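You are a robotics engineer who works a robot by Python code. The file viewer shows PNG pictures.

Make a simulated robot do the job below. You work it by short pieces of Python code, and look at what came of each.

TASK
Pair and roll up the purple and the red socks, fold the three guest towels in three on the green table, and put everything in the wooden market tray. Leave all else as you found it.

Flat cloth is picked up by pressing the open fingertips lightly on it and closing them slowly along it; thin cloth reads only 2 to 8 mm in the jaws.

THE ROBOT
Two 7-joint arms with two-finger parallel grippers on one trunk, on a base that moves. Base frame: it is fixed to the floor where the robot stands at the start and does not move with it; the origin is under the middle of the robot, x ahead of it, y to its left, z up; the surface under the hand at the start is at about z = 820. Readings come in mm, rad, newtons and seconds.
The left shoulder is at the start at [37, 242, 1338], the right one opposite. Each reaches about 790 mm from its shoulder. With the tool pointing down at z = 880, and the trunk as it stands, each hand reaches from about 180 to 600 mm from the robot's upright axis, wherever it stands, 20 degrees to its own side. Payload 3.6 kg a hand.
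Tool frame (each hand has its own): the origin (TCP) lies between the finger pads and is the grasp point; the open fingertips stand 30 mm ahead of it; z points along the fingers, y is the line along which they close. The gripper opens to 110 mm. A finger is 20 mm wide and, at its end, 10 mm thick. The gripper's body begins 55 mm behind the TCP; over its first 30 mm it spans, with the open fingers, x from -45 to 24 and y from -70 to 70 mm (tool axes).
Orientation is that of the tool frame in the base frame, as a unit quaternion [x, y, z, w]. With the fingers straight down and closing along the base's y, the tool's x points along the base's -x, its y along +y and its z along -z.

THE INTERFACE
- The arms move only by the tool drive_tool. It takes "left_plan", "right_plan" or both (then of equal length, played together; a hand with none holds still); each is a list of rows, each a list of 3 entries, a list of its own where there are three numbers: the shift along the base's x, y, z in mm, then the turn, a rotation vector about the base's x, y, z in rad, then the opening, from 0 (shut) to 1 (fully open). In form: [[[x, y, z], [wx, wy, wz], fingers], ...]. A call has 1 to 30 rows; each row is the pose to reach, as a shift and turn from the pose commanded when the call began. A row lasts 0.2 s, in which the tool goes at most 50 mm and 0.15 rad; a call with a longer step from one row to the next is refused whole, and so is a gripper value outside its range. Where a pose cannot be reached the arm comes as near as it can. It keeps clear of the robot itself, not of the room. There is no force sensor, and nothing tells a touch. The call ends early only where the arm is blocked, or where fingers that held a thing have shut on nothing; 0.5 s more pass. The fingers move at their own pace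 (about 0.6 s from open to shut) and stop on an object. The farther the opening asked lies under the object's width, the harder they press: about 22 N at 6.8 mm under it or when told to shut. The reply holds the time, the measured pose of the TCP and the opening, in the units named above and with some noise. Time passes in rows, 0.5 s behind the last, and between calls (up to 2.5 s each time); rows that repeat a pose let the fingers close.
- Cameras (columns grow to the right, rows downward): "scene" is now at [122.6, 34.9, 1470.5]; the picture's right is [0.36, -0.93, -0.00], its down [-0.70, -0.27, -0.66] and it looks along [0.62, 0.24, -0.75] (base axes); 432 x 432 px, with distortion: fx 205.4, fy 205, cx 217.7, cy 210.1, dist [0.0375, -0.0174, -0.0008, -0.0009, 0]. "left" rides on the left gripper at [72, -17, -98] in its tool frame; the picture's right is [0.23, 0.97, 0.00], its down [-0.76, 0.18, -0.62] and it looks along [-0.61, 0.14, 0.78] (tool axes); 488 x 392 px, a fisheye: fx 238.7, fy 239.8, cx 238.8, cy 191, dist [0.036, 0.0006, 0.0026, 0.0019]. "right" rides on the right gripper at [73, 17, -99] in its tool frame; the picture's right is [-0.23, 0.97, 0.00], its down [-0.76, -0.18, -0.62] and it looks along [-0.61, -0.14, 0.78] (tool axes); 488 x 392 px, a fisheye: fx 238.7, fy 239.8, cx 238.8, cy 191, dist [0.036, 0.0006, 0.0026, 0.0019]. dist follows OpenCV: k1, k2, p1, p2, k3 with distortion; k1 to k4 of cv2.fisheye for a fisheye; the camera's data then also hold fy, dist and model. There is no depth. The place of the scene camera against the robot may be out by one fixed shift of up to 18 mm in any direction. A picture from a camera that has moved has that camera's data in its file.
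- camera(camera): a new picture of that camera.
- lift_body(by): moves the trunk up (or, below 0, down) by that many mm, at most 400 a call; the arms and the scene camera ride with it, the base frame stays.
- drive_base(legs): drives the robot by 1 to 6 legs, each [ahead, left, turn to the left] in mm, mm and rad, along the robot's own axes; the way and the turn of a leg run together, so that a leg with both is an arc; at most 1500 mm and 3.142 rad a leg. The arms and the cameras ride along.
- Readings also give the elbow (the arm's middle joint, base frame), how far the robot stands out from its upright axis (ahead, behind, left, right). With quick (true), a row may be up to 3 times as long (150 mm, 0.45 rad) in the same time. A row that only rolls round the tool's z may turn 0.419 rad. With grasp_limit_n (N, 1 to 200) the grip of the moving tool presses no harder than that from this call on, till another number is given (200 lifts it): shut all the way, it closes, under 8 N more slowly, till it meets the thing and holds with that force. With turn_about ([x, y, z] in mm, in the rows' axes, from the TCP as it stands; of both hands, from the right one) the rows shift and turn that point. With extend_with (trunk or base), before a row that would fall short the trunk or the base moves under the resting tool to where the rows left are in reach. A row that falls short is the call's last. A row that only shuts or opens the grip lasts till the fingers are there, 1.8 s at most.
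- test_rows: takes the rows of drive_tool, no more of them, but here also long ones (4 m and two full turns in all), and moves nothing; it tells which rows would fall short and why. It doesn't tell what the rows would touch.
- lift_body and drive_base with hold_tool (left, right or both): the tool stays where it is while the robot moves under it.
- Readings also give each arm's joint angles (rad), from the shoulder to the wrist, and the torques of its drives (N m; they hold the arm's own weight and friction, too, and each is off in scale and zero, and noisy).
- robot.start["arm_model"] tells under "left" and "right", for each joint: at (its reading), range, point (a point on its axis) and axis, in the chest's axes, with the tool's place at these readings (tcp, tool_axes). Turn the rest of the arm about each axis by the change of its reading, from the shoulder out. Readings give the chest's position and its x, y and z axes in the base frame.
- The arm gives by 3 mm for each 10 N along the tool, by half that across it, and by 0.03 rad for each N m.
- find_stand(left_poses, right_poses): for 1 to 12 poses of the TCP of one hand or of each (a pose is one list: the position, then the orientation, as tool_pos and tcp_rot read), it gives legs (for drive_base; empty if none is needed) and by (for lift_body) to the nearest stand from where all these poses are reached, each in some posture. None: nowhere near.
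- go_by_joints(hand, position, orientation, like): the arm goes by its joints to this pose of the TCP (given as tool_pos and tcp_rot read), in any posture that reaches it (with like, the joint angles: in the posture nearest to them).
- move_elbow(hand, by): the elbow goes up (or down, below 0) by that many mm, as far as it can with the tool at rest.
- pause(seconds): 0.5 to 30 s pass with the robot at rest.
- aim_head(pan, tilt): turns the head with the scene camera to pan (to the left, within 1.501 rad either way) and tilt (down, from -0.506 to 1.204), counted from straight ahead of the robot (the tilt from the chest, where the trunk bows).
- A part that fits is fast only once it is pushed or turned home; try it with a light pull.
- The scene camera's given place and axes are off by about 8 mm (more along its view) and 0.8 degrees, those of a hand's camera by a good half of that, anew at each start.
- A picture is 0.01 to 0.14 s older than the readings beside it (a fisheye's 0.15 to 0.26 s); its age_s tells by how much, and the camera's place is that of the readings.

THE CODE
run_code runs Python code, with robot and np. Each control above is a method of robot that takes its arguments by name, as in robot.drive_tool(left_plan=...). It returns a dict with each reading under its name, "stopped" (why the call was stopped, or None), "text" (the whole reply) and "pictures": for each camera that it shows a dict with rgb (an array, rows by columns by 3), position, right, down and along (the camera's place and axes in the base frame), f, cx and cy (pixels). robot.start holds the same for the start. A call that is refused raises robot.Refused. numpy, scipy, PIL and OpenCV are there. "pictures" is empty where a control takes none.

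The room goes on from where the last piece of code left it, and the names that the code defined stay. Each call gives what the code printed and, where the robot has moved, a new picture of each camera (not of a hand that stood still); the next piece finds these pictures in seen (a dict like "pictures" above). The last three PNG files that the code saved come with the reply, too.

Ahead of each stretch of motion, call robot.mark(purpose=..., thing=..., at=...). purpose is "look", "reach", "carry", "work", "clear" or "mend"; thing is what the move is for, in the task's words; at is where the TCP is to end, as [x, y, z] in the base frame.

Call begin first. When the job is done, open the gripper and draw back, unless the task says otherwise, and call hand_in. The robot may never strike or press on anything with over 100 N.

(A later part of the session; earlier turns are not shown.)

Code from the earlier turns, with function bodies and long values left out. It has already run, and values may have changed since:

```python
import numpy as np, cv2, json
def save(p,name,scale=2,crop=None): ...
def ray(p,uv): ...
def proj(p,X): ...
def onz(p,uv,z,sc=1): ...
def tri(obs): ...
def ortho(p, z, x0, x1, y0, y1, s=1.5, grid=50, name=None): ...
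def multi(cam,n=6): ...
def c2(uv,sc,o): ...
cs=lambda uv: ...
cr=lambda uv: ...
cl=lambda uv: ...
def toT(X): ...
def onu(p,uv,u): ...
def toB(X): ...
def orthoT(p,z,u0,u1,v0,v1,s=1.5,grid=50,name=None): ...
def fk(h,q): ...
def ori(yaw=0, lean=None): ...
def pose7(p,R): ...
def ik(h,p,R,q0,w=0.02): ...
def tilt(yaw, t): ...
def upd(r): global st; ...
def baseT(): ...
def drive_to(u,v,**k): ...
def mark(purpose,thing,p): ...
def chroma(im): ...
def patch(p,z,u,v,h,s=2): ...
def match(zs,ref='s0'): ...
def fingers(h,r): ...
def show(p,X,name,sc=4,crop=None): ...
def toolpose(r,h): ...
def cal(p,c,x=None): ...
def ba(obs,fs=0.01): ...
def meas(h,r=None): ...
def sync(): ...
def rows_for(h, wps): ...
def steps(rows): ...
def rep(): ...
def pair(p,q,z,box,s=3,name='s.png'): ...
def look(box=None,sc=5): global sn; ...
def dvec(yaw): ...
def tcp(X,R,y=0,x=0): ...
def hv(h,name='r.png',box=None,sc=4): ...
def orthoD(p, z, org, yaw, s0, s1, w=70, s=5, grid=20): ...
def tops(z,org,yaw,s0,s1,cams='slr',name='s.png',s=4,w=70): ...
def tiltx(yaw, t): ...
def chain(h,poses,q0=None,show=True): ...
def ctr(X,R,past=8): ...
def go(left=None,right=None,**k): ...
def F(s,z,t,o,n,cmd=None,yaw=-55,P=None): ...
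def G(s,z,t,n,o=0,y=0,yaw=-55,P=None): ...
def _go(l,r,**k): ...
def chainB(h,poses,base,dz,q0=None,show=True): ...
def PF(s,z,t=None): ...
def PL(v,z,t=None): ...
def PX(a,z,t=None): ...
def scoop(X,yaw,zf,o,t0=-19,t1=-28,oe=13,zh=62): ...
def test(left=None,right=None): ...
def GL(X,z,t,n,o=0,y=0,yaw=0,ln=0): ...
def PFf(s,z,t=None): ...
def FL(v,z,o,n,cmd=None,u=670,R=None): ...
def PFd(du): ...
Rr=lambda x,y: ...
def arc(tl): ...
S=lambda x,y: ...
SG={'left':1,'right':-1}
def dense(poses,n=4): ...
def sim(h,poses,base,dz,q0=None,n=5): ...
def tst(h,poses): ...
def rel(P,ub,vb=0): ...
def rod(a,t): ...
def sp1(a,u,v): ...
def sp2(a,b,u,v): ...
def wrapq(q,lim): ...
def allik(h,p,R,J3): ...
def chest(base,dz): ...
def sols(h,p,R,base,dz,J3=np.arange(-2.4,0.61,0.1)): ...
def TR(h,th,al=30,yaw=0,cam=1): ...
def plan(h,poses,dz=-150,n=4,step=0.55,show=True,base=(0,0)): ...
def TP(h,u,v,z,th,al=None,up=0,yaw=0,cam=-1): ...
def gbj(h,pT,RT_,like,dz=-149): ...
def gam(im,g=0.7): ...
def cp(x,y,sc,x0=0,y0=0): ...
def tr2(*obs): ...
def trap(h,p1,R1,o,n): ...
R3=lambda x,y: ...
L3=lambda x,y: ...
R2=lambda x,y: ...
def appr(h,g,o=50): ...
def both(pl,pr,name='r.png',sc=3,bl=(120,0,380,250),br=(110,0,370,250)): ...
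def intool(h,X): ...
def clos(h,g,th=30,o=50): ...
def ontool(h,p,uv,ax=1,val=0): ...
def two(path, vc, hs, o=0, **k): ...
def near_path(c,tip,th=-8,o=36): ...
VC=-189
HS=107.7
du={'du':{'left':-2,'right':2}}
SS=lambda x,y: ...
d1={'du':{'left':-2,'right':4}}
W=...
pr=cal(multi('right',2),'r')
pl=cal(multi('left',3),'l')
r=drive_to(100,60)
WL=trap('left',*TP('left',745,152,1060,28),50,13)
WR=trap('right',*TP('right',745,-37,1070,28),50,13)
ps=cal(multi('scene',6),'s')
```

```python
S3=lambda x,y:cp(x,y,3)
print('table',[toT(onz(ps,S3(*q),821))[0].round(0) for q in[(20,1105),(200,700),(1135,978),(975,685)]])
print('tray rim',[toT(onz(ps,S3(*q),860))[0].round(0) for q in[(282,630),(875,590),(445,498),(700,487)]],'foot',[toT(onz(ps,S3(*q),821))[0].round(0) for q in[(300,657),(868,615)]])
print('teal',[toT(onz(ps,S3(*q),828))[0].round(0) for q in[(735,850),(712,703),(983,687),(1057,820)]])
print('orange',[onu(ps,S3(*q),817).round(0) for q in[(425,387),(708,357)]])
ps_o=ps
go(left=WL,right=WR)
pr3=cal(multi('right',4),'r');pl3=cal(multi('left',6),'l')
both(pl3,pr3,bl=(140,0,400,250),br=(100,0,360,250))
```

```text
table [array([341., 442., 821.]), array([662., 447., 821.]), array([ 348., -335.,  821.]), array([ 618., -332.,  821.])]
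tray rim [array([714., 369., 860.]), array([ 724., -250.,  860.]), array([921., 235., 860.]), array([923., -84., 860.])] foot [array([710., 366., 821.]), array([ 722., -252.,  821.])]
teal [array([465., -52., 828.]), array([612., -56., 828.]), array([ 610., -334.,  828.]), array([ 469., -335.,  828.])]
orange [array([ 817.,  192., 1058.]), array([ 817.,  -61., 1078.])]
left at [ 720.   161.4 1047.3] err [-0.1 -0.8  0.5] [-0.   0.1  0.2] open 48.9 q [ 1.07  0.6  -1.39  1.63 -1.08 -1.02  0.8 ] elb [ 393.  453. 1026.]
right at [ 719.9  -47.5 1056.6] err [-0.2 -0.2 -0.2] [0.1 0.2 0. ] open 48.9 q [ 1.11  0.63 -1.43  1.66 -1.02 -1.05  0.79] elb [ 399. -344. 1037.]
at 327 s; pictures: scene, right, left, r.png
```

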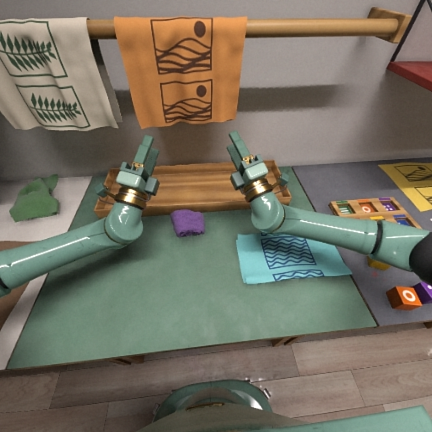

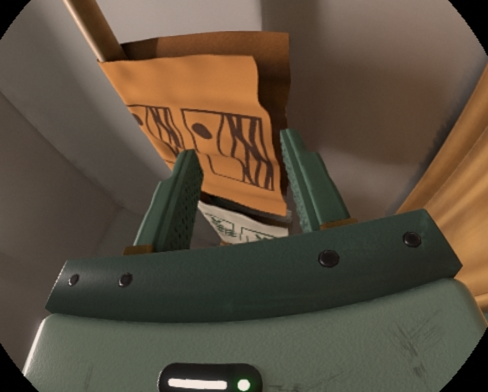

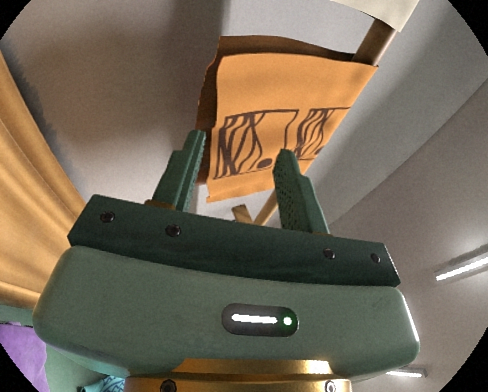

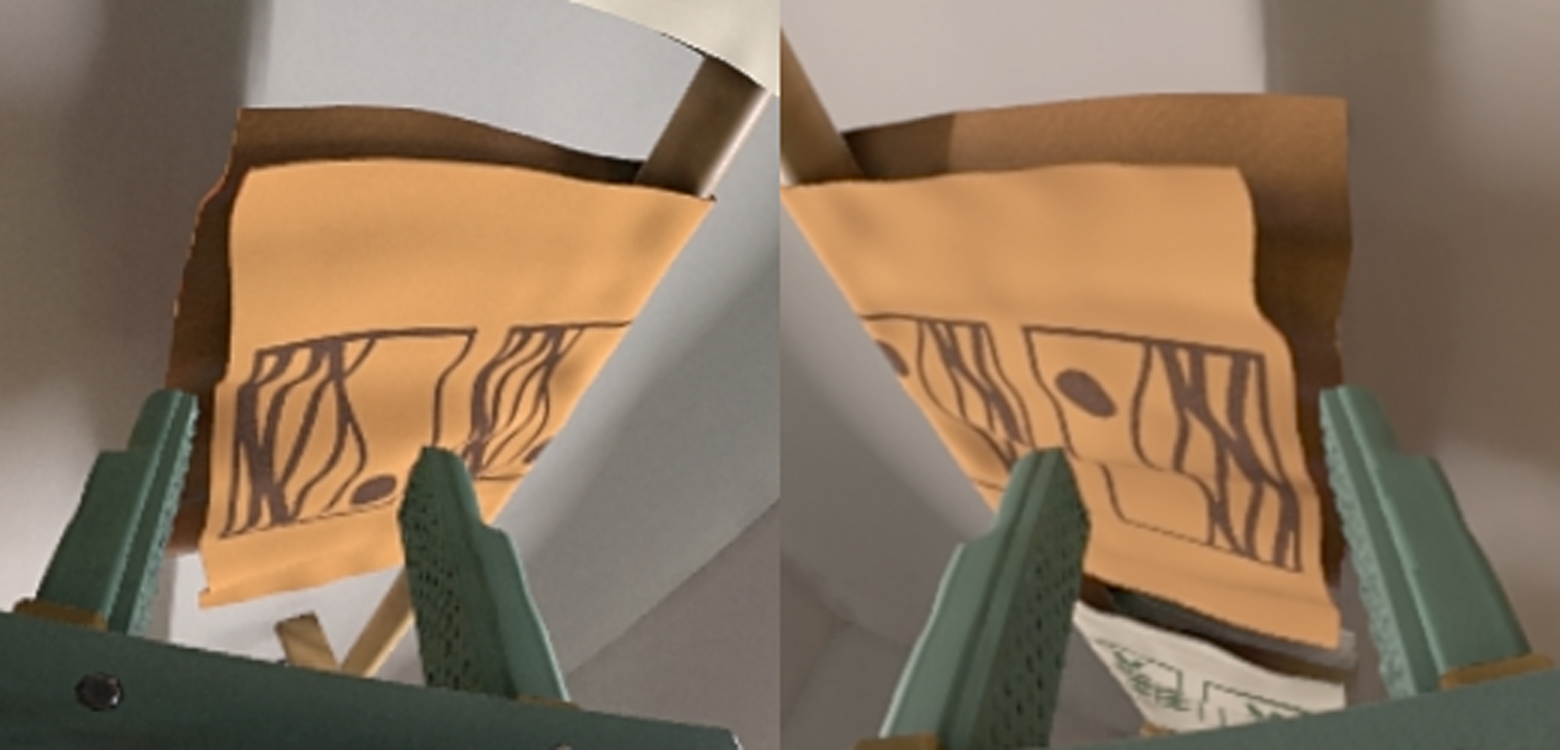

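```python
L3=lambda x,y:(pl3,cp(x,y,3,140,0));R3=lambda x,y:(pr3,cp(x-780,y,3,100,0))
print('front R',tr2(R3(1240,168),L3(199,608)),tr2(R3(1240,168),(ps_o,S3(708,357))))
print('front L',tr2(R3(1340,650),L3(247,170)),tr2(L3(247,170),(ps_o,S3(425,387))))
print('back R',tr2(R3(1346,99),L3(165,555)),'back L',tr2(L3(240,109),R3(1340,590)))
print('print',tr2(R3(1263,355),L3(222,537)),tr2(R3(1301,571),L3(259,352)))
```

```text
front R (array([ 813.,  -62., 1082.]), [1.5, 1.5]) (array([ 812.,  -61., 1082.]), [1.4, 1.4])
front L (array([ 810.,  182., 1069.]), [4.0, 4.0]) (array([ 805.,  188., 1063.]), [1.4, 1.4])
back R (array([ 850.,  -63., 1071.]), [2.6, 2.6]) back L (array([ 842.,  184., 1079.]), [4.6, 4.6])
print (array([ 815.,    0., 1087.]), [1.5, 1.5]) (array([ 811.,  116., 1084.]), [3.2, 3.2])
at 327 s; pictures: none, as the robot has not moved
```

```python
GP={'left':(812,157,1066+44),'right':(815,-34,1082+43)}
W={h:appr(h,GP[h])+clos(h,GP[h]) for h in SG}
test(**W)
mark('reach','guest towels',W['right'][-1][0])
go(**W)
pr5=cal(multi('right',2),'r');pl5=cal(multi('left',3),'l')
save(np.hstack([gam(pl5['rgb'][60:220,180:310],0.8),gam(pr5['rgb'][60:220,170:300])]),'r.png',6)
look((110,70,280,170),8)
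```

```text
every row is in reach
left at [ 788.6  167.1 1095.6] err [ 0.5 -0.2  0.6] [ 0.2  0.3 -0.2] open 1.9 q [ 1.23  0.52 -1.39  1.39 -1.14 -0.89  0.92] elb [ 428.  430. 1059.]
right at [ 791.1  -45.  1110.1] err [ 0.  -0.7  0.1] [0.1 0.2 0.2] open 1.9 q [ 1.27  0.52 -1.41  1.41 -1.06 -0.9   0.89] elb [ 435. -314. 1069.]
at 330 s; pictures: scene, right, left, r.png, s.png
```

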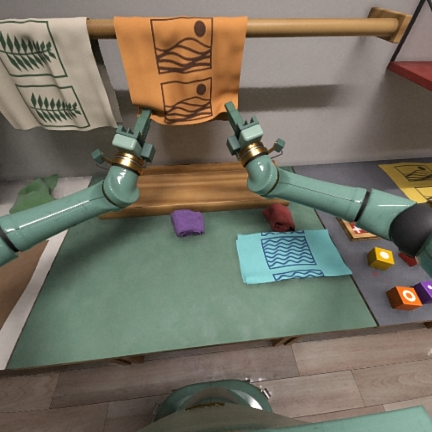

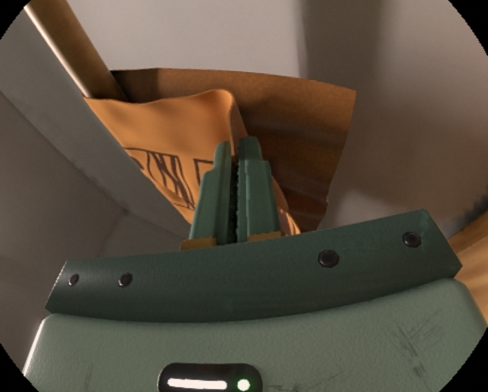

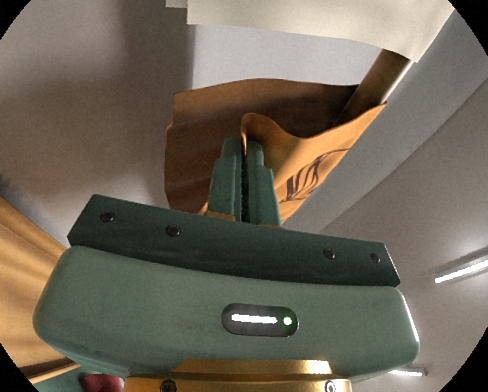

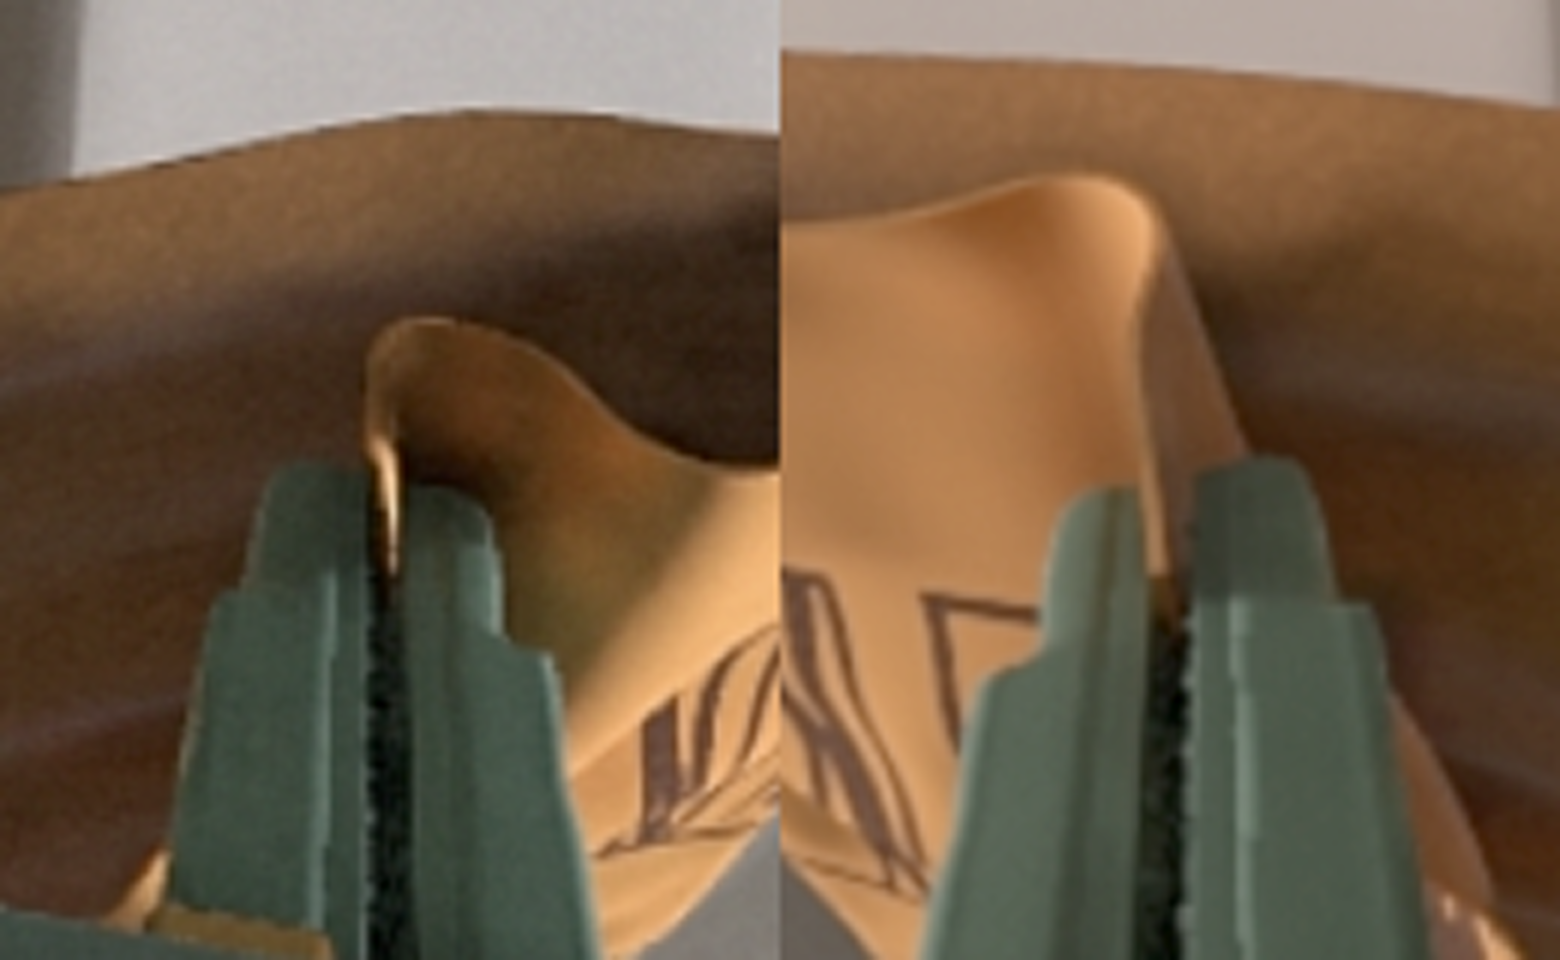

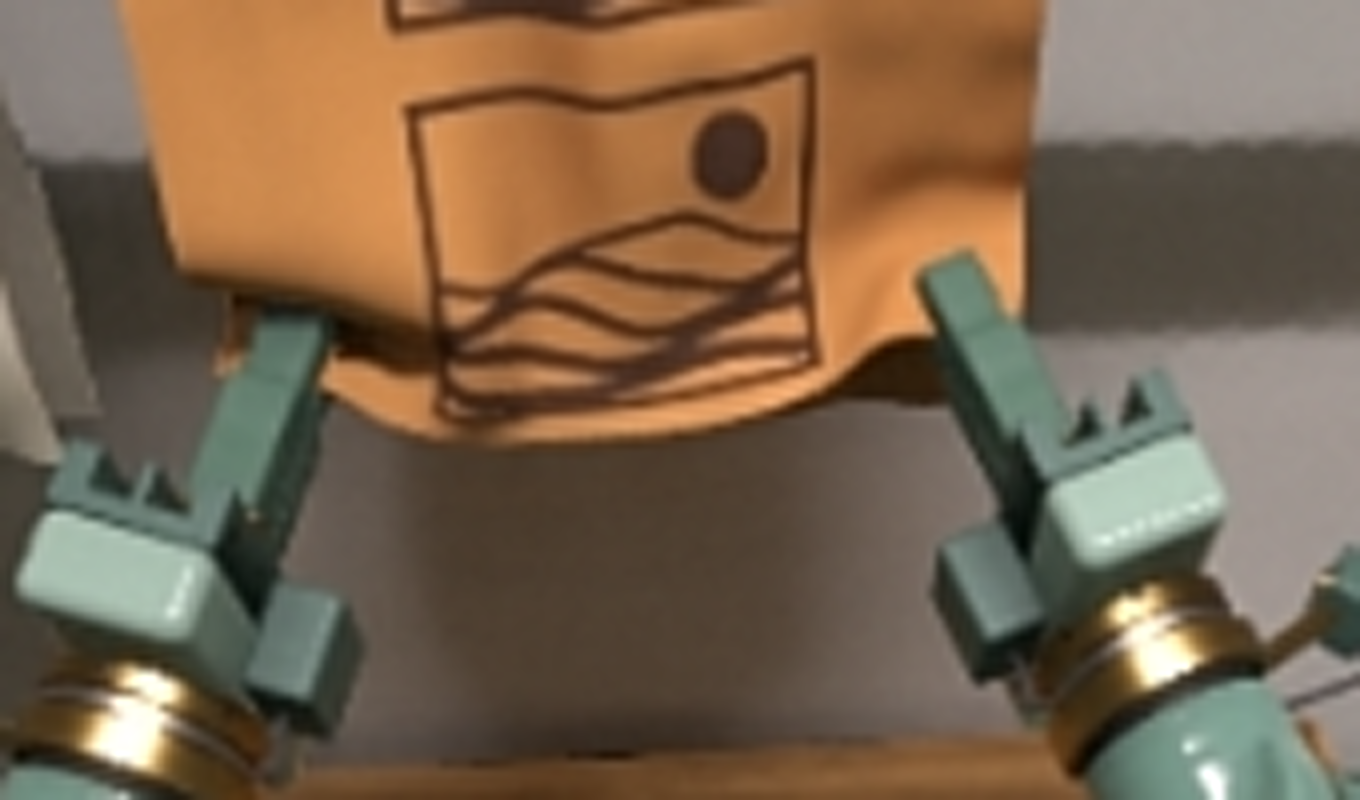

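```python
DZ={'left':0,'right':0}
W=two([(735,1115,28,3,{'hs':97}),(650,1170,22,3,{'hs':99}),(620,1340,10,5),(650,1560,0,6),(655,1640,-4,3),(600,1540,-18,4)],61.5,101)
W2=two([(465,1270,-52,8)],61.5,102)
test(**{h:W[h]+W2[h] for h in SG})
mark('carry','guest towels',W2['right'][-1][0])
go(**W,quiet=True);go(**W2)
r=drive_to(-35,62);print(r['stopped'],baseT());sync();rep()
```

```text
every row is in reach
left at [ 447.4  173.4 1291.8] err [-0.2 -0.4 -0.4] [ 0.1 -0.1  0. ] open 1.9 q [ 2.34  0.82 -1.16  2.29  2.41 -1.84  0.52] elb [ 355.  509. 1332.]
right at [ 447.1  -51.  1291.8] err [-0.5 -0.2 -0.4] [ 0.1 -0.1 -0.3] open 1.9 q [ 2.34  0.79 -1.16  2.29  2.41 -1.85  0.55] elb [ 363. -387. 1335.]
None (array([-38.6,  64.3]), 0.0059)
left at [ 309.   181.4 1292.2] err [0. 0. 0.] [0. 0. 0.] open 1.9 q [ 2.34  0.81 -1.16  2.29  2.41 -1.84  0.51] elb [ 216.  517. 1332.]
right at [ 308.4  -43.  1292.2] err [0. 0. 0.] [0. 0. 0.] open 1.9 q [ 2.34  0.79 -1.16  2.29  2.4  -1.85  0.55] elb [ 223. -378. 1335.]
at 340 s; pictures: scene, right, left
```

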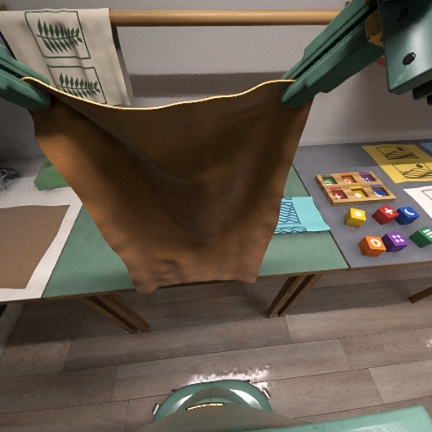

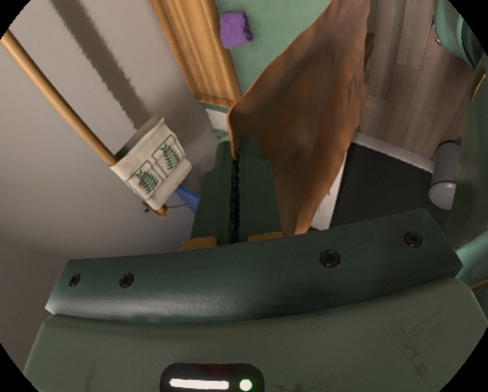

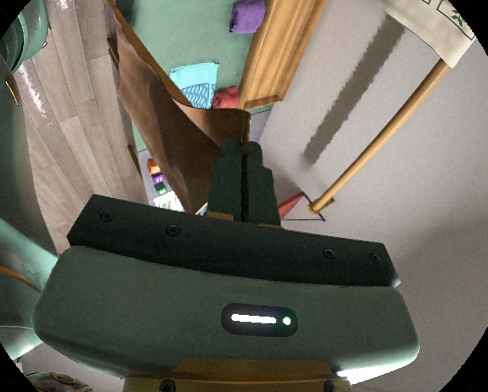

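```python
ps=cal(multi('scene',2),'s');pr=cal(multi('right',2),'r');pl=cal(multi('left',3),'l')
save(gam(ps['rgb'][50:320,0:340]),'s.png',4)
save(np.hstack([gam(pl['rgb'][0:230,60:320],0.7),gam(pr['rgb'][0:230,170:430])]),'r.png',3)
```

```text
at 344 s; pictures: s.png, r.png
```

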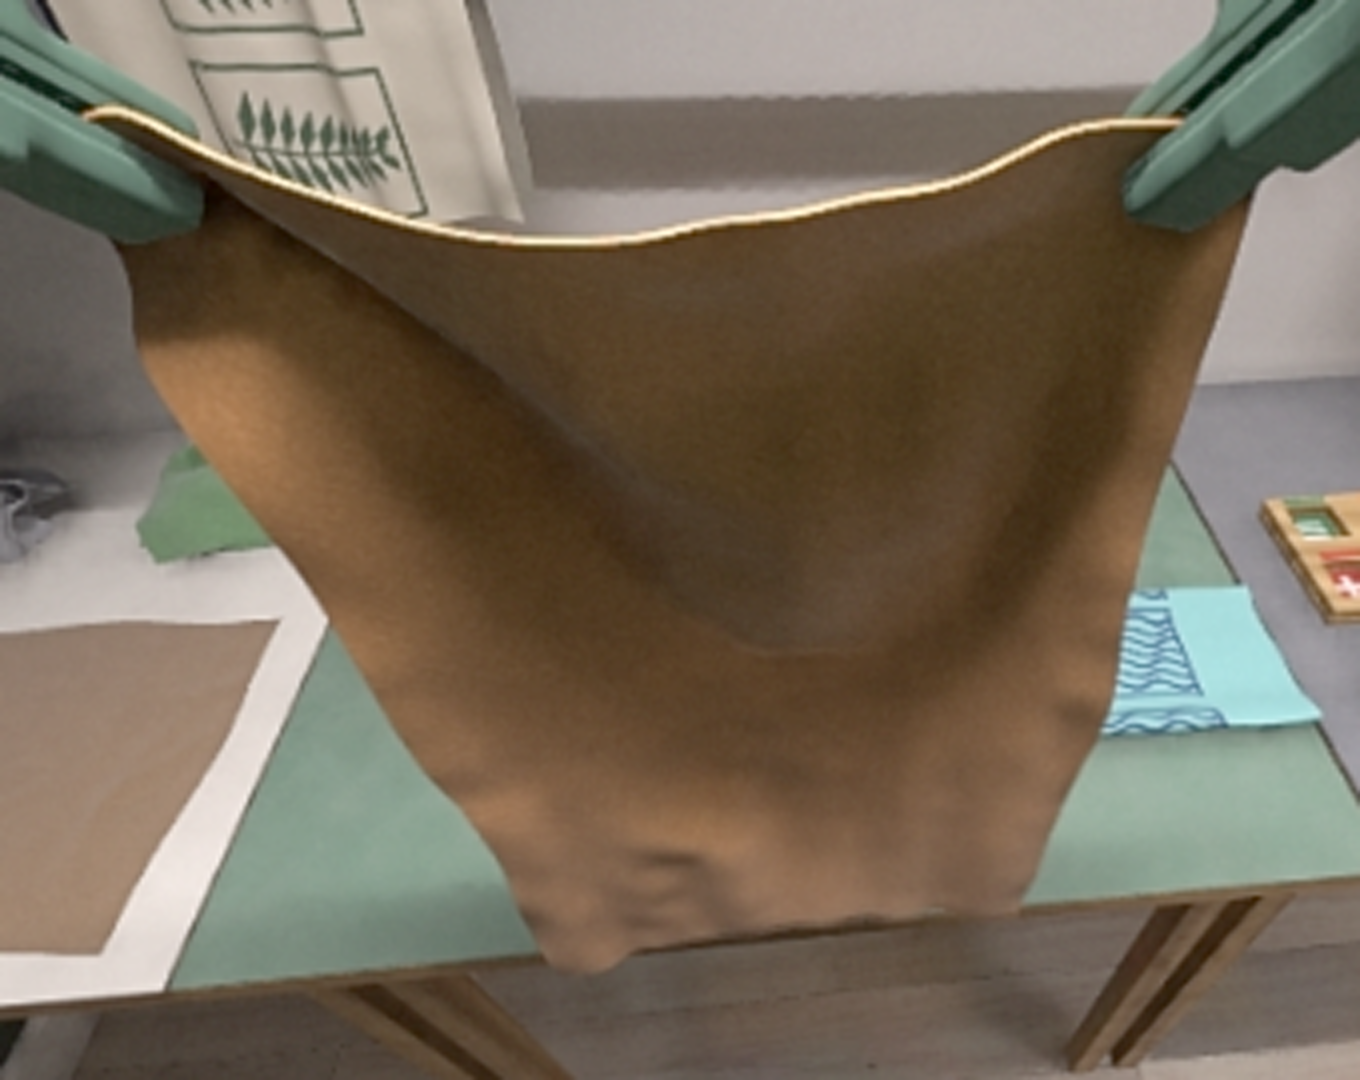

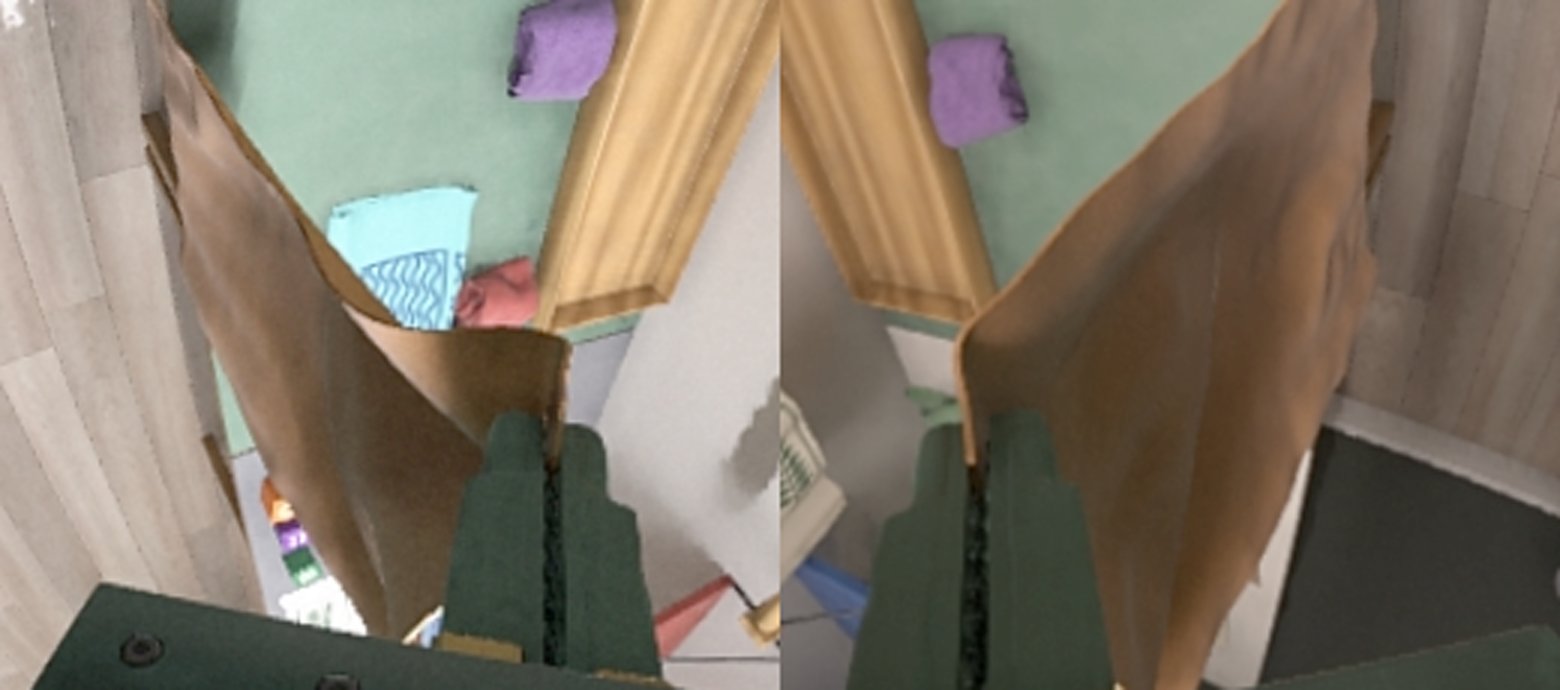

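```python
VC=68;HS=105
W=two([(320,1235,-57,2,{'hs':103}),(330,1188,-58,2,{'hs':104}),(450,1158,-55,4),(560,1098,-51,4),(626,1024,-48,4)],VC,HS)
test(**W)
mark('work','guest towels',W['right'][-1][0])
go(**W)
ps=cal(multi('scene',4),'s');pr=cal(multi('right',2),'r');pl=cal(multi('left',3),'l')
save(gam(ps['rgb'][130:330,90:290]),'s.png',6)
save(np.hstack([gam(pl['rgb'][0:260,0:300],0.8),gam(pr['rgb'][0:260,188:488])]),'r.png',2.5)
```

```text
every row is in reach
left at [ 606.6  183.6 1044.4] err [-0.5  0.3 -0.5] [-0.1  0.2  0. ] open 1.9 q [ 1.47  0.61 -1.25  1.61  1.35 -1.23 -0.35] elb [ 299.  464. 1130.]
right at [ 607.   -46.9 1045.1] err [-0.1  0.4  0.2] [0.  0.2 0.2] open 1.9 q [ 1.47  0.61 -1.24  1.62  1.34 -1.24 -0.33] elb [ 303. -330. 1129.]
at 349 s; pictures: scene, right, left, s.png, r.png
```

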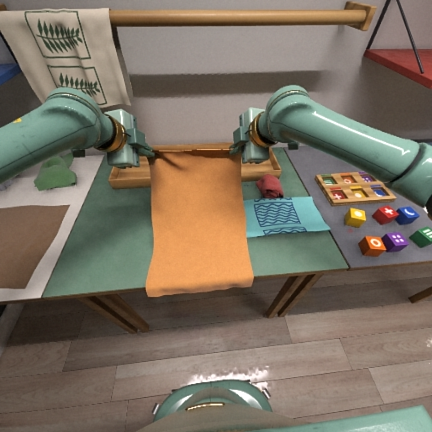

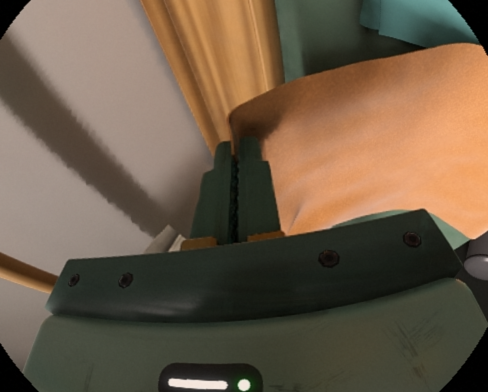

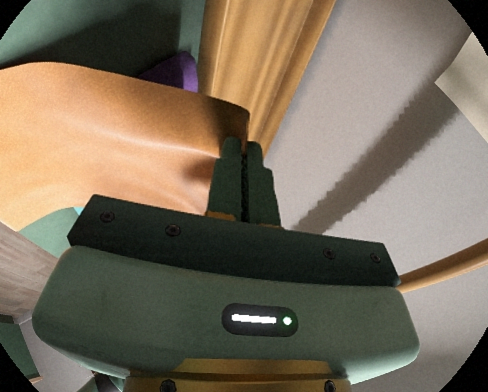

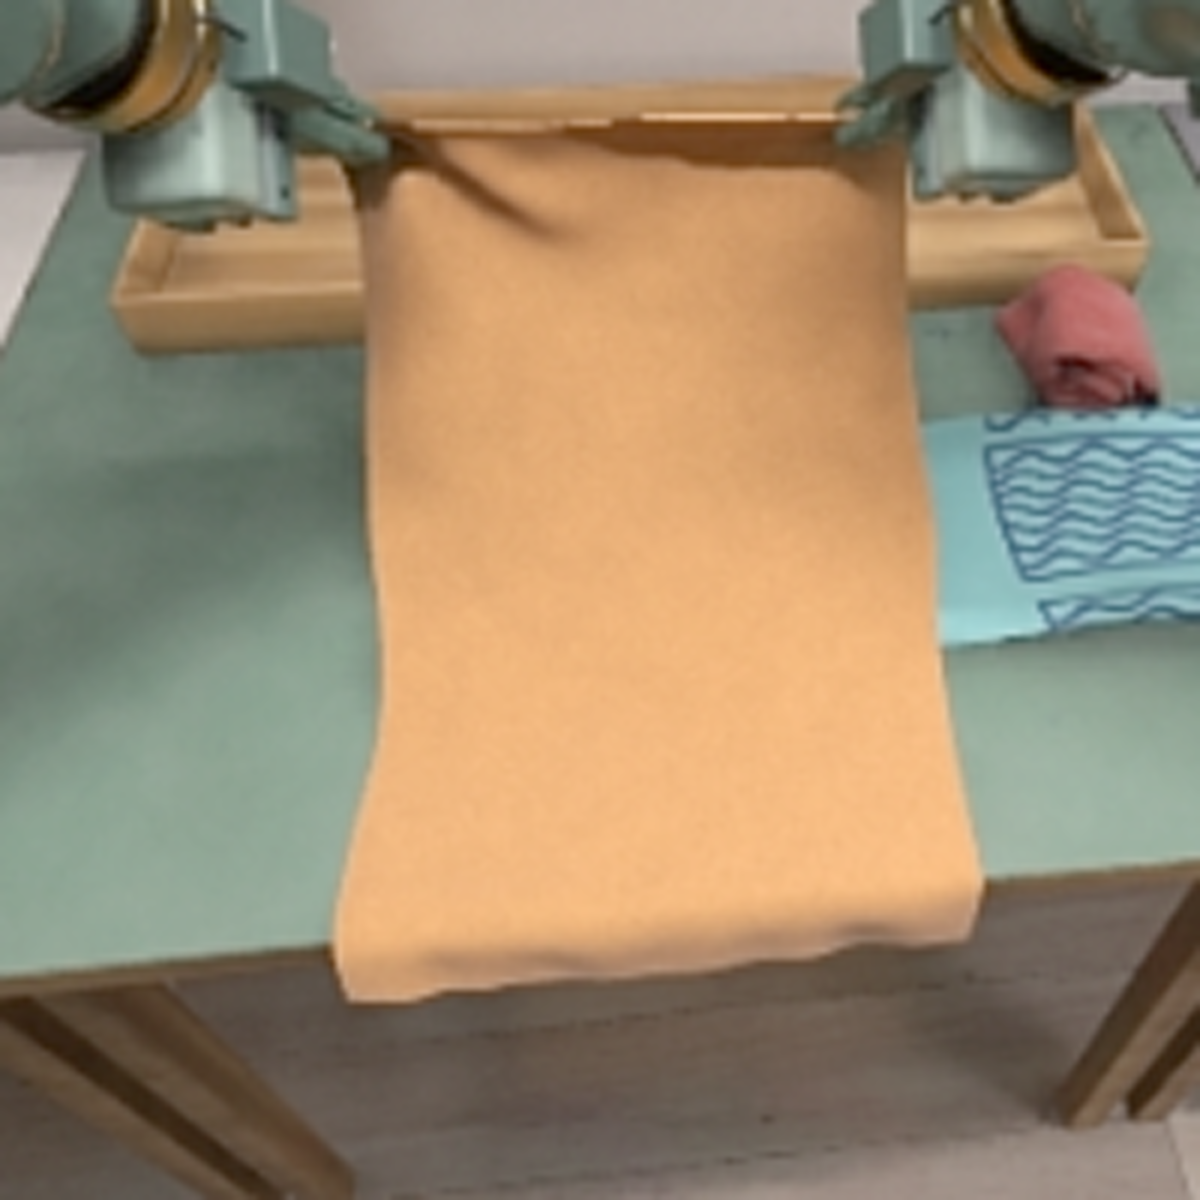

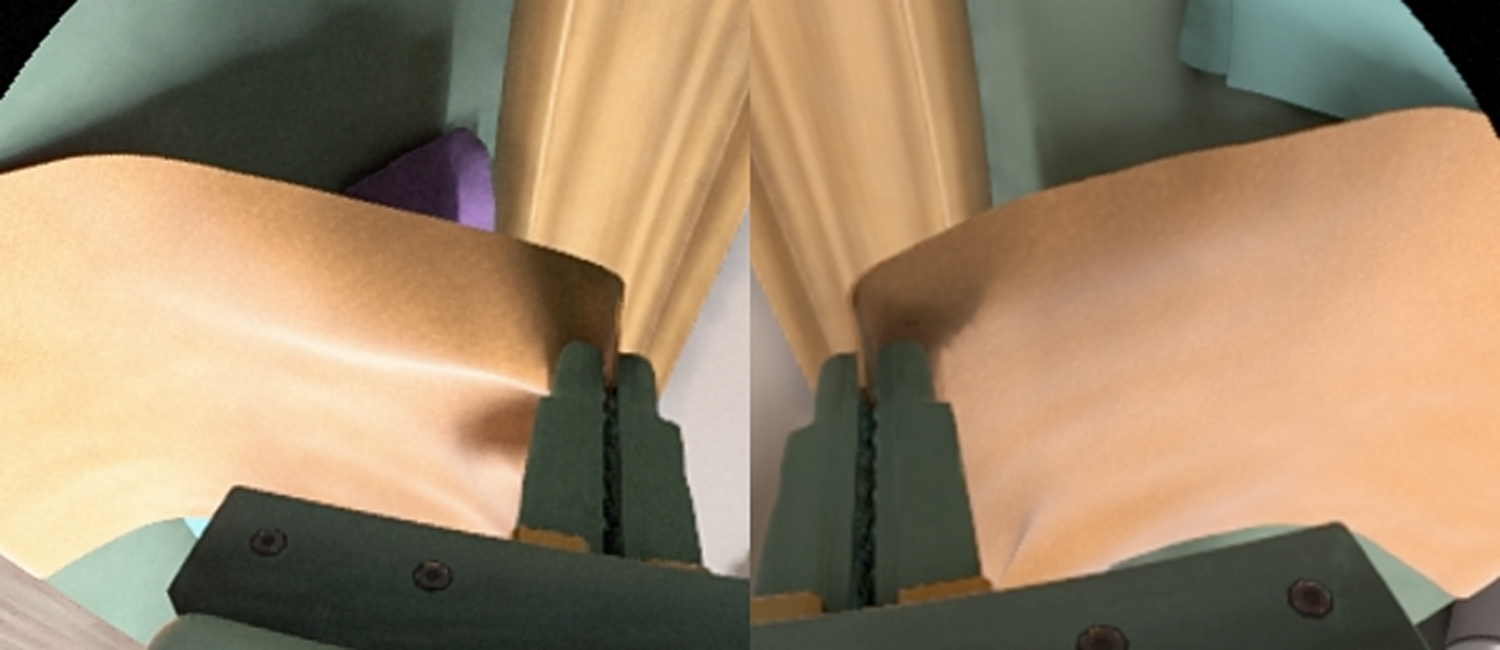

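```python
SS=lambda x,y:cp(x,y,6,90,130)
print('edge pts',[toT(onz(ps,SS(*q),823))[0].round(0) for q in[(335,935),(985,882),(350,850),(965,790),(383,720),(942,660)]],'table',[toT(onz(ps,SS(*q),821))[0].round(0) for q in[(300,946),(1020,876)]])
for u in (315,320,325,330): print(u,[onu(ps,SS(*q),u).round(0) for q in[(350,1002),(650,975),(970,937)]])
```

```text
edge pts [array([343., 202., 823.]), array([342., -72., 823.]), array([380., 201., 823.]), array([385., -72., 823.]), array([444., 194., 823.]), array([455., -74., 823.])] table [array([340., 217., 821.]), array([344., -89., 821.])]
315 [array([315., 192., 824.]), array([315.,  73., 823.]), array([315., -59., 834.])]
320 [array([320., 196., 809.]), array([320.,  73., 808.]), array([320., -62., 820.])]
325 [array([325., 200., 795.]), array([325.,  74., 794.]), array([325., -65., 806.])]
330 [array([330., 204., 781.]), array([330.,  75., 780.]), array([330., -68., 792.])]
at 349 s; pictures: none, as the robot has not moved
```

```python
VC=67;HS=104.5;DZ={'left':-1.5,'right':1.5}
W=two([(636,1034,-48,3),(610,975,-50,3),(574,912,-50,3),(532,868,-50,3),(512,849,-50,2)],VC,HS)
test(**W)
mark('work','guest towels',W['right'][-1][0])
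go(**W)
ps=cal(multi('scene',4),'s');pr=cal(multi('right',2),'r');pl=cal(multi('left',3),'l')
orthoT(ps,828,290,660,-110,260,2.5,20,'t.png')
save(np.hstack([gam(pl['rgb'][0:280,0:360],0.8),gam(pr['rgb'][0:280,128:488])]),'r.png',2.2)
```

```text
every row is in reach
left at [493.5 181.9 868.7] err [-0.4  0.2 -0.4] [-0.2  0.2  0. ] open 1.9 q [ 1.04  0.73 -1.33  1.91  0.8  -1.08 -0.09] elb [ 233.  496. 1035.]
right at [494.  -48.  871.9] err [ 0.1 -0.2 -0.2] [ 0.2  0.2 -0. ] open 1.9 q [ 1.04  0.74 -1.32  1.92  0.81 -1.1  -0.07] elb [ 237. -364. 1036.]
at 352 s; pictures: scene, right, left, t.png, r.png
```

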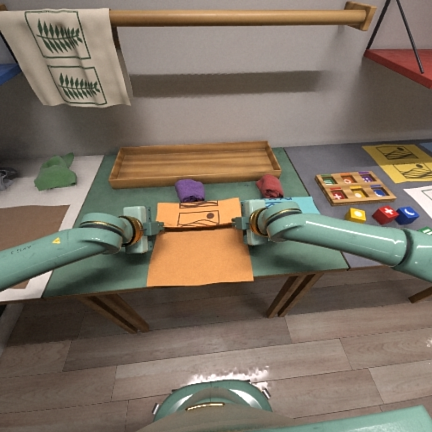

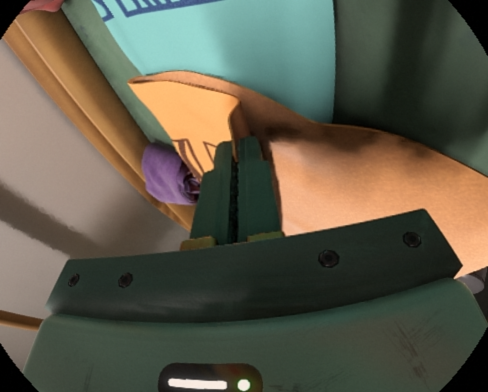

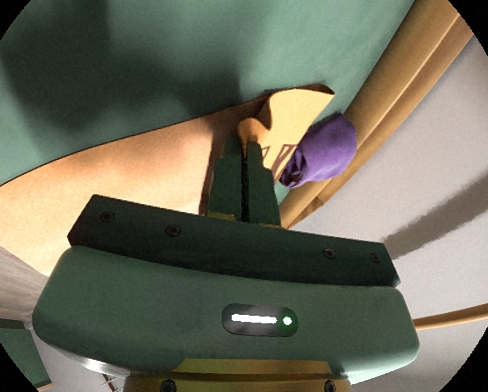

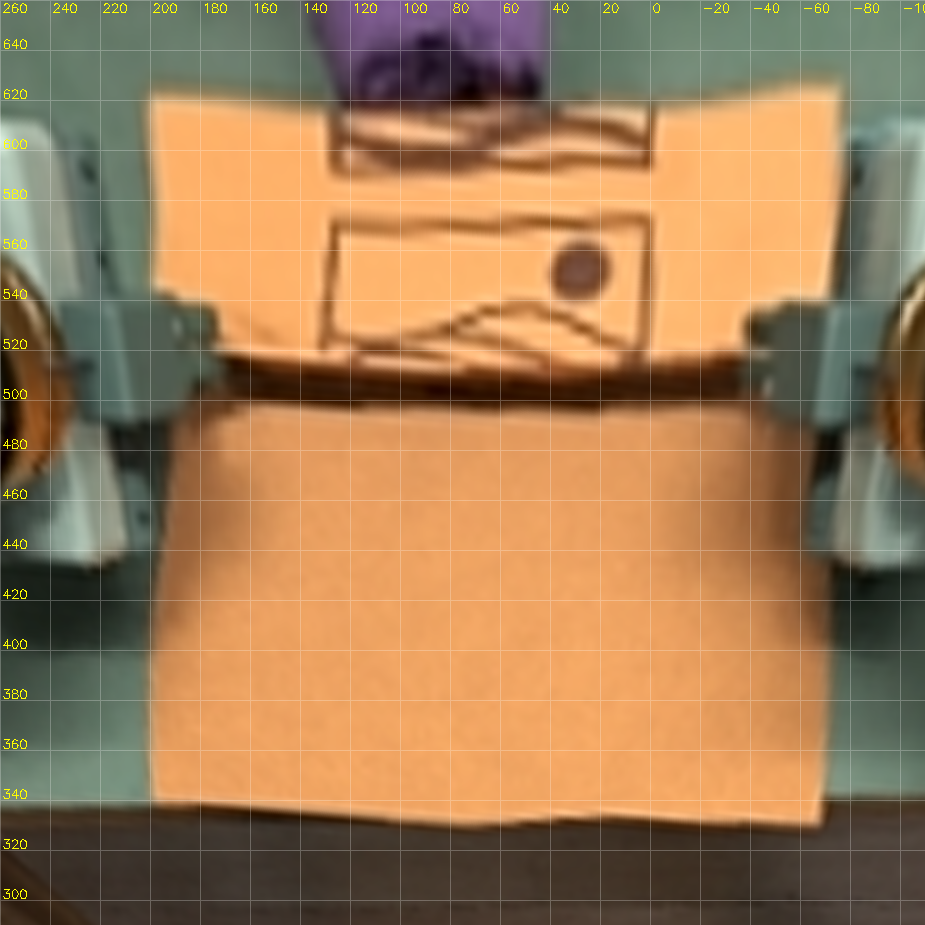

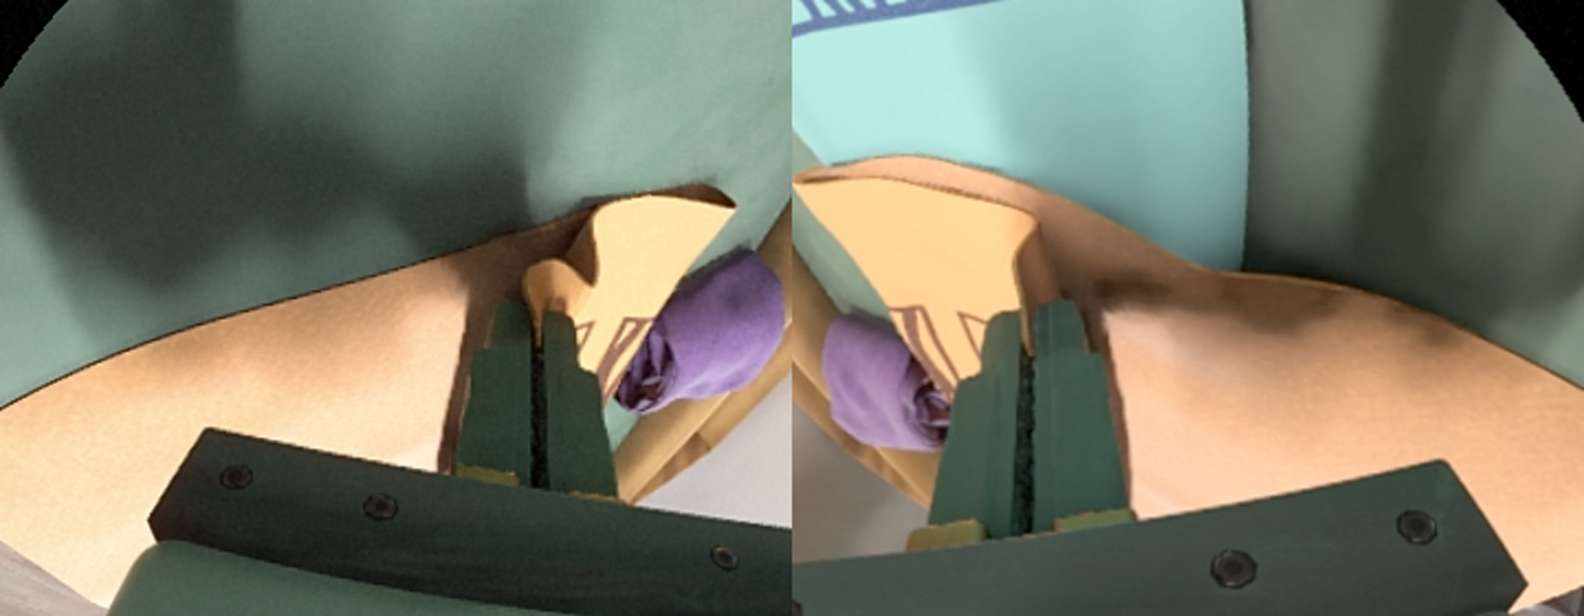

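```python
VC=66
W=two([(503,840,-49,3),(503,840,-49,1,{'o':14,'up':-7,'hs':104}),(472,848,-48,3,{'o':18,'up':-9,'hs':104}),(420,862,-48,2,{'o':20,'up':-10,'hs':102})],VC,HS)
test(**W)
mark('work','guest towels',W['right'][0][0])
go(**W)
ps=cal(multi('scene',4),'s');pr=cal(multi('right',2),'r');pl=cal(multi('left',3),'l')
orthoT(ps,825,290,660,-110,260,2.5,20,'t.png')
save(np.hstack([gam(pl['rgb'][0:280,0:360],0.8),gam(pr['rgb'][0:280,128:488])]),'r.png',2.2)
```

```text
every row is in reach
left at [408.  178.  888.1] err [-0.5 -0.3 -0. ] [0.1 0.1 0.1] open 21.1 q [ 0.91  0.82 -1.31  2.26  0.67 -1.32  0.14] elb [ 198.  518. 1024.]
right at [408.3 -46.  890.8] err [-0.2  0.2 -0.3] [-0.  -0.  -0.1] open 21.0 q [ 0.9   0.83 -1.3   2.27  0.67 -1.33  0.15] elb [ 202. -387. 1025.]
at 355 s; pictures: scene, right, left, t.png, r.png
```

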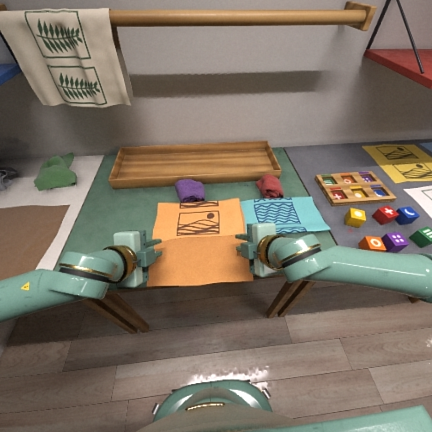

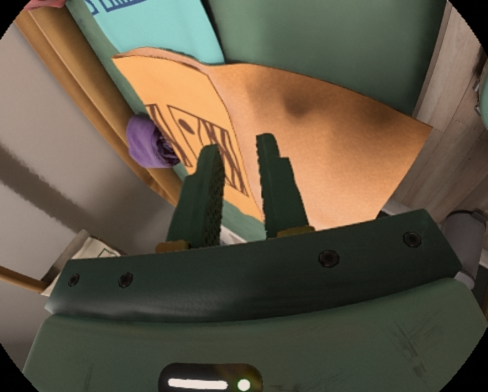

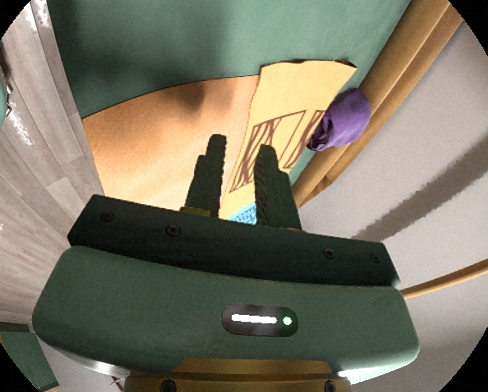

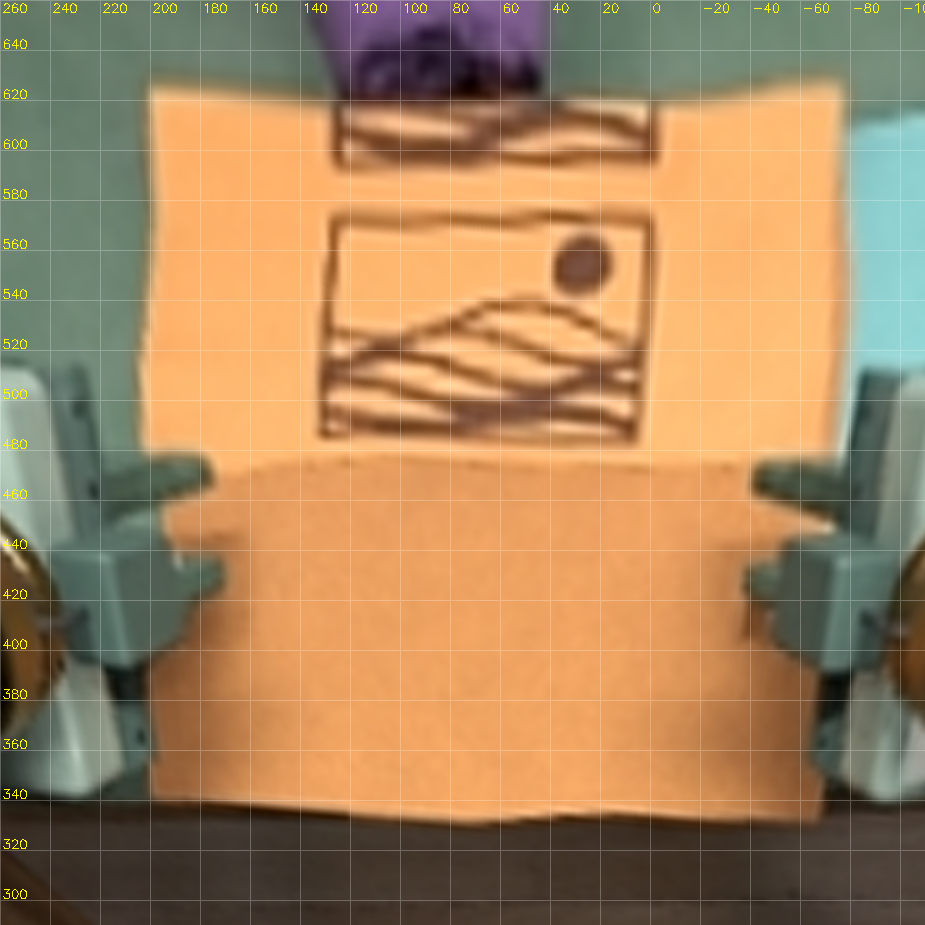

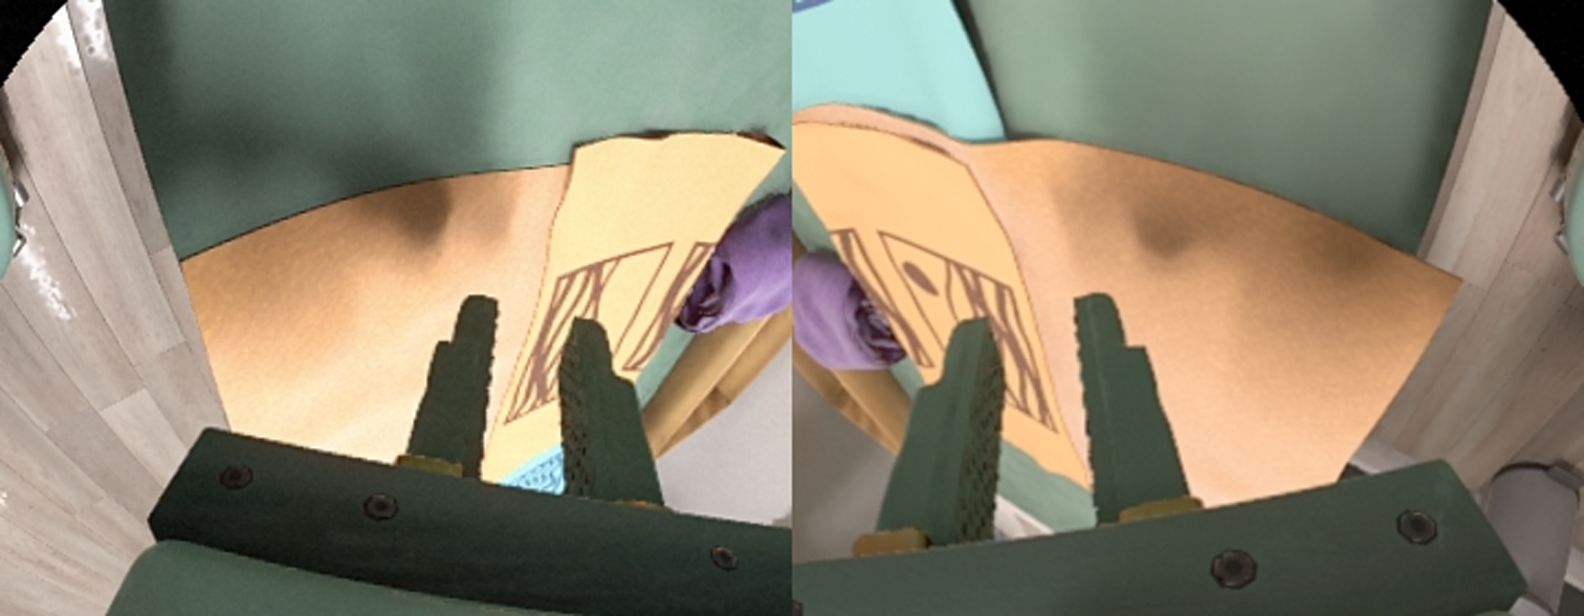

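```python
k={'o':21,'up':-10.5}
W=two([(402,840,-48,2,k),(398,829.3,-48,2,k),(382,829.3,-48,3,{**k,'du':{'left':-4,'right':3}}),(378,846,-44,2,{**k,'du':{'left':-4,'right':3}})],66,100)
CV={'left':200-26,'right':-68+26};TIP={'left':(342,826),'right':(343,828)}
for h in SG:
    u,z=TIP[h];v=CV[h]
    W[h]+=[(*TP(h,345,v+SG[h]*2,866,-28),28,3),(*TP(h,u-38,v+SG[h]*9,z+30,-13,up=18),36,3),(*TP(h,u-34,v+SG[h]*10,z+5,-6,up=18),36,2)]
test(**W)
mark('work','guest towels',W['right'][2][0])
go(**W)
ps=cal(multi('scene',4),'s');pr=cal(multi('right',2),'r');pl=cal(multi('left',3),'l')
orthoT(ps,823,270,660,-110,260,2.5,20,'t.png');both(pl,pr)
```

```text
every row is in reach
left at [276.8 194.4 816.3] err [-1.3  0.2  0.3] [ 0.1 -0.2 -0. ] open 36.0 q [ 0.36  0.84 -1.6   2.05 -1.03 -1.37  0.76] elb [ 80. 519. 961.]
right at [278.6 -62.6 817.9] err [-0.5 -0.3 -0.1] [0.1 0.1 0. ] open 36.0 q [ 0.34  0.84 -1.58  2.06 -1.03 -1.37  0.75] elb [  81. -389.  961.]
at 359 s; pictures: scene, right, left, t.png, r.png
```

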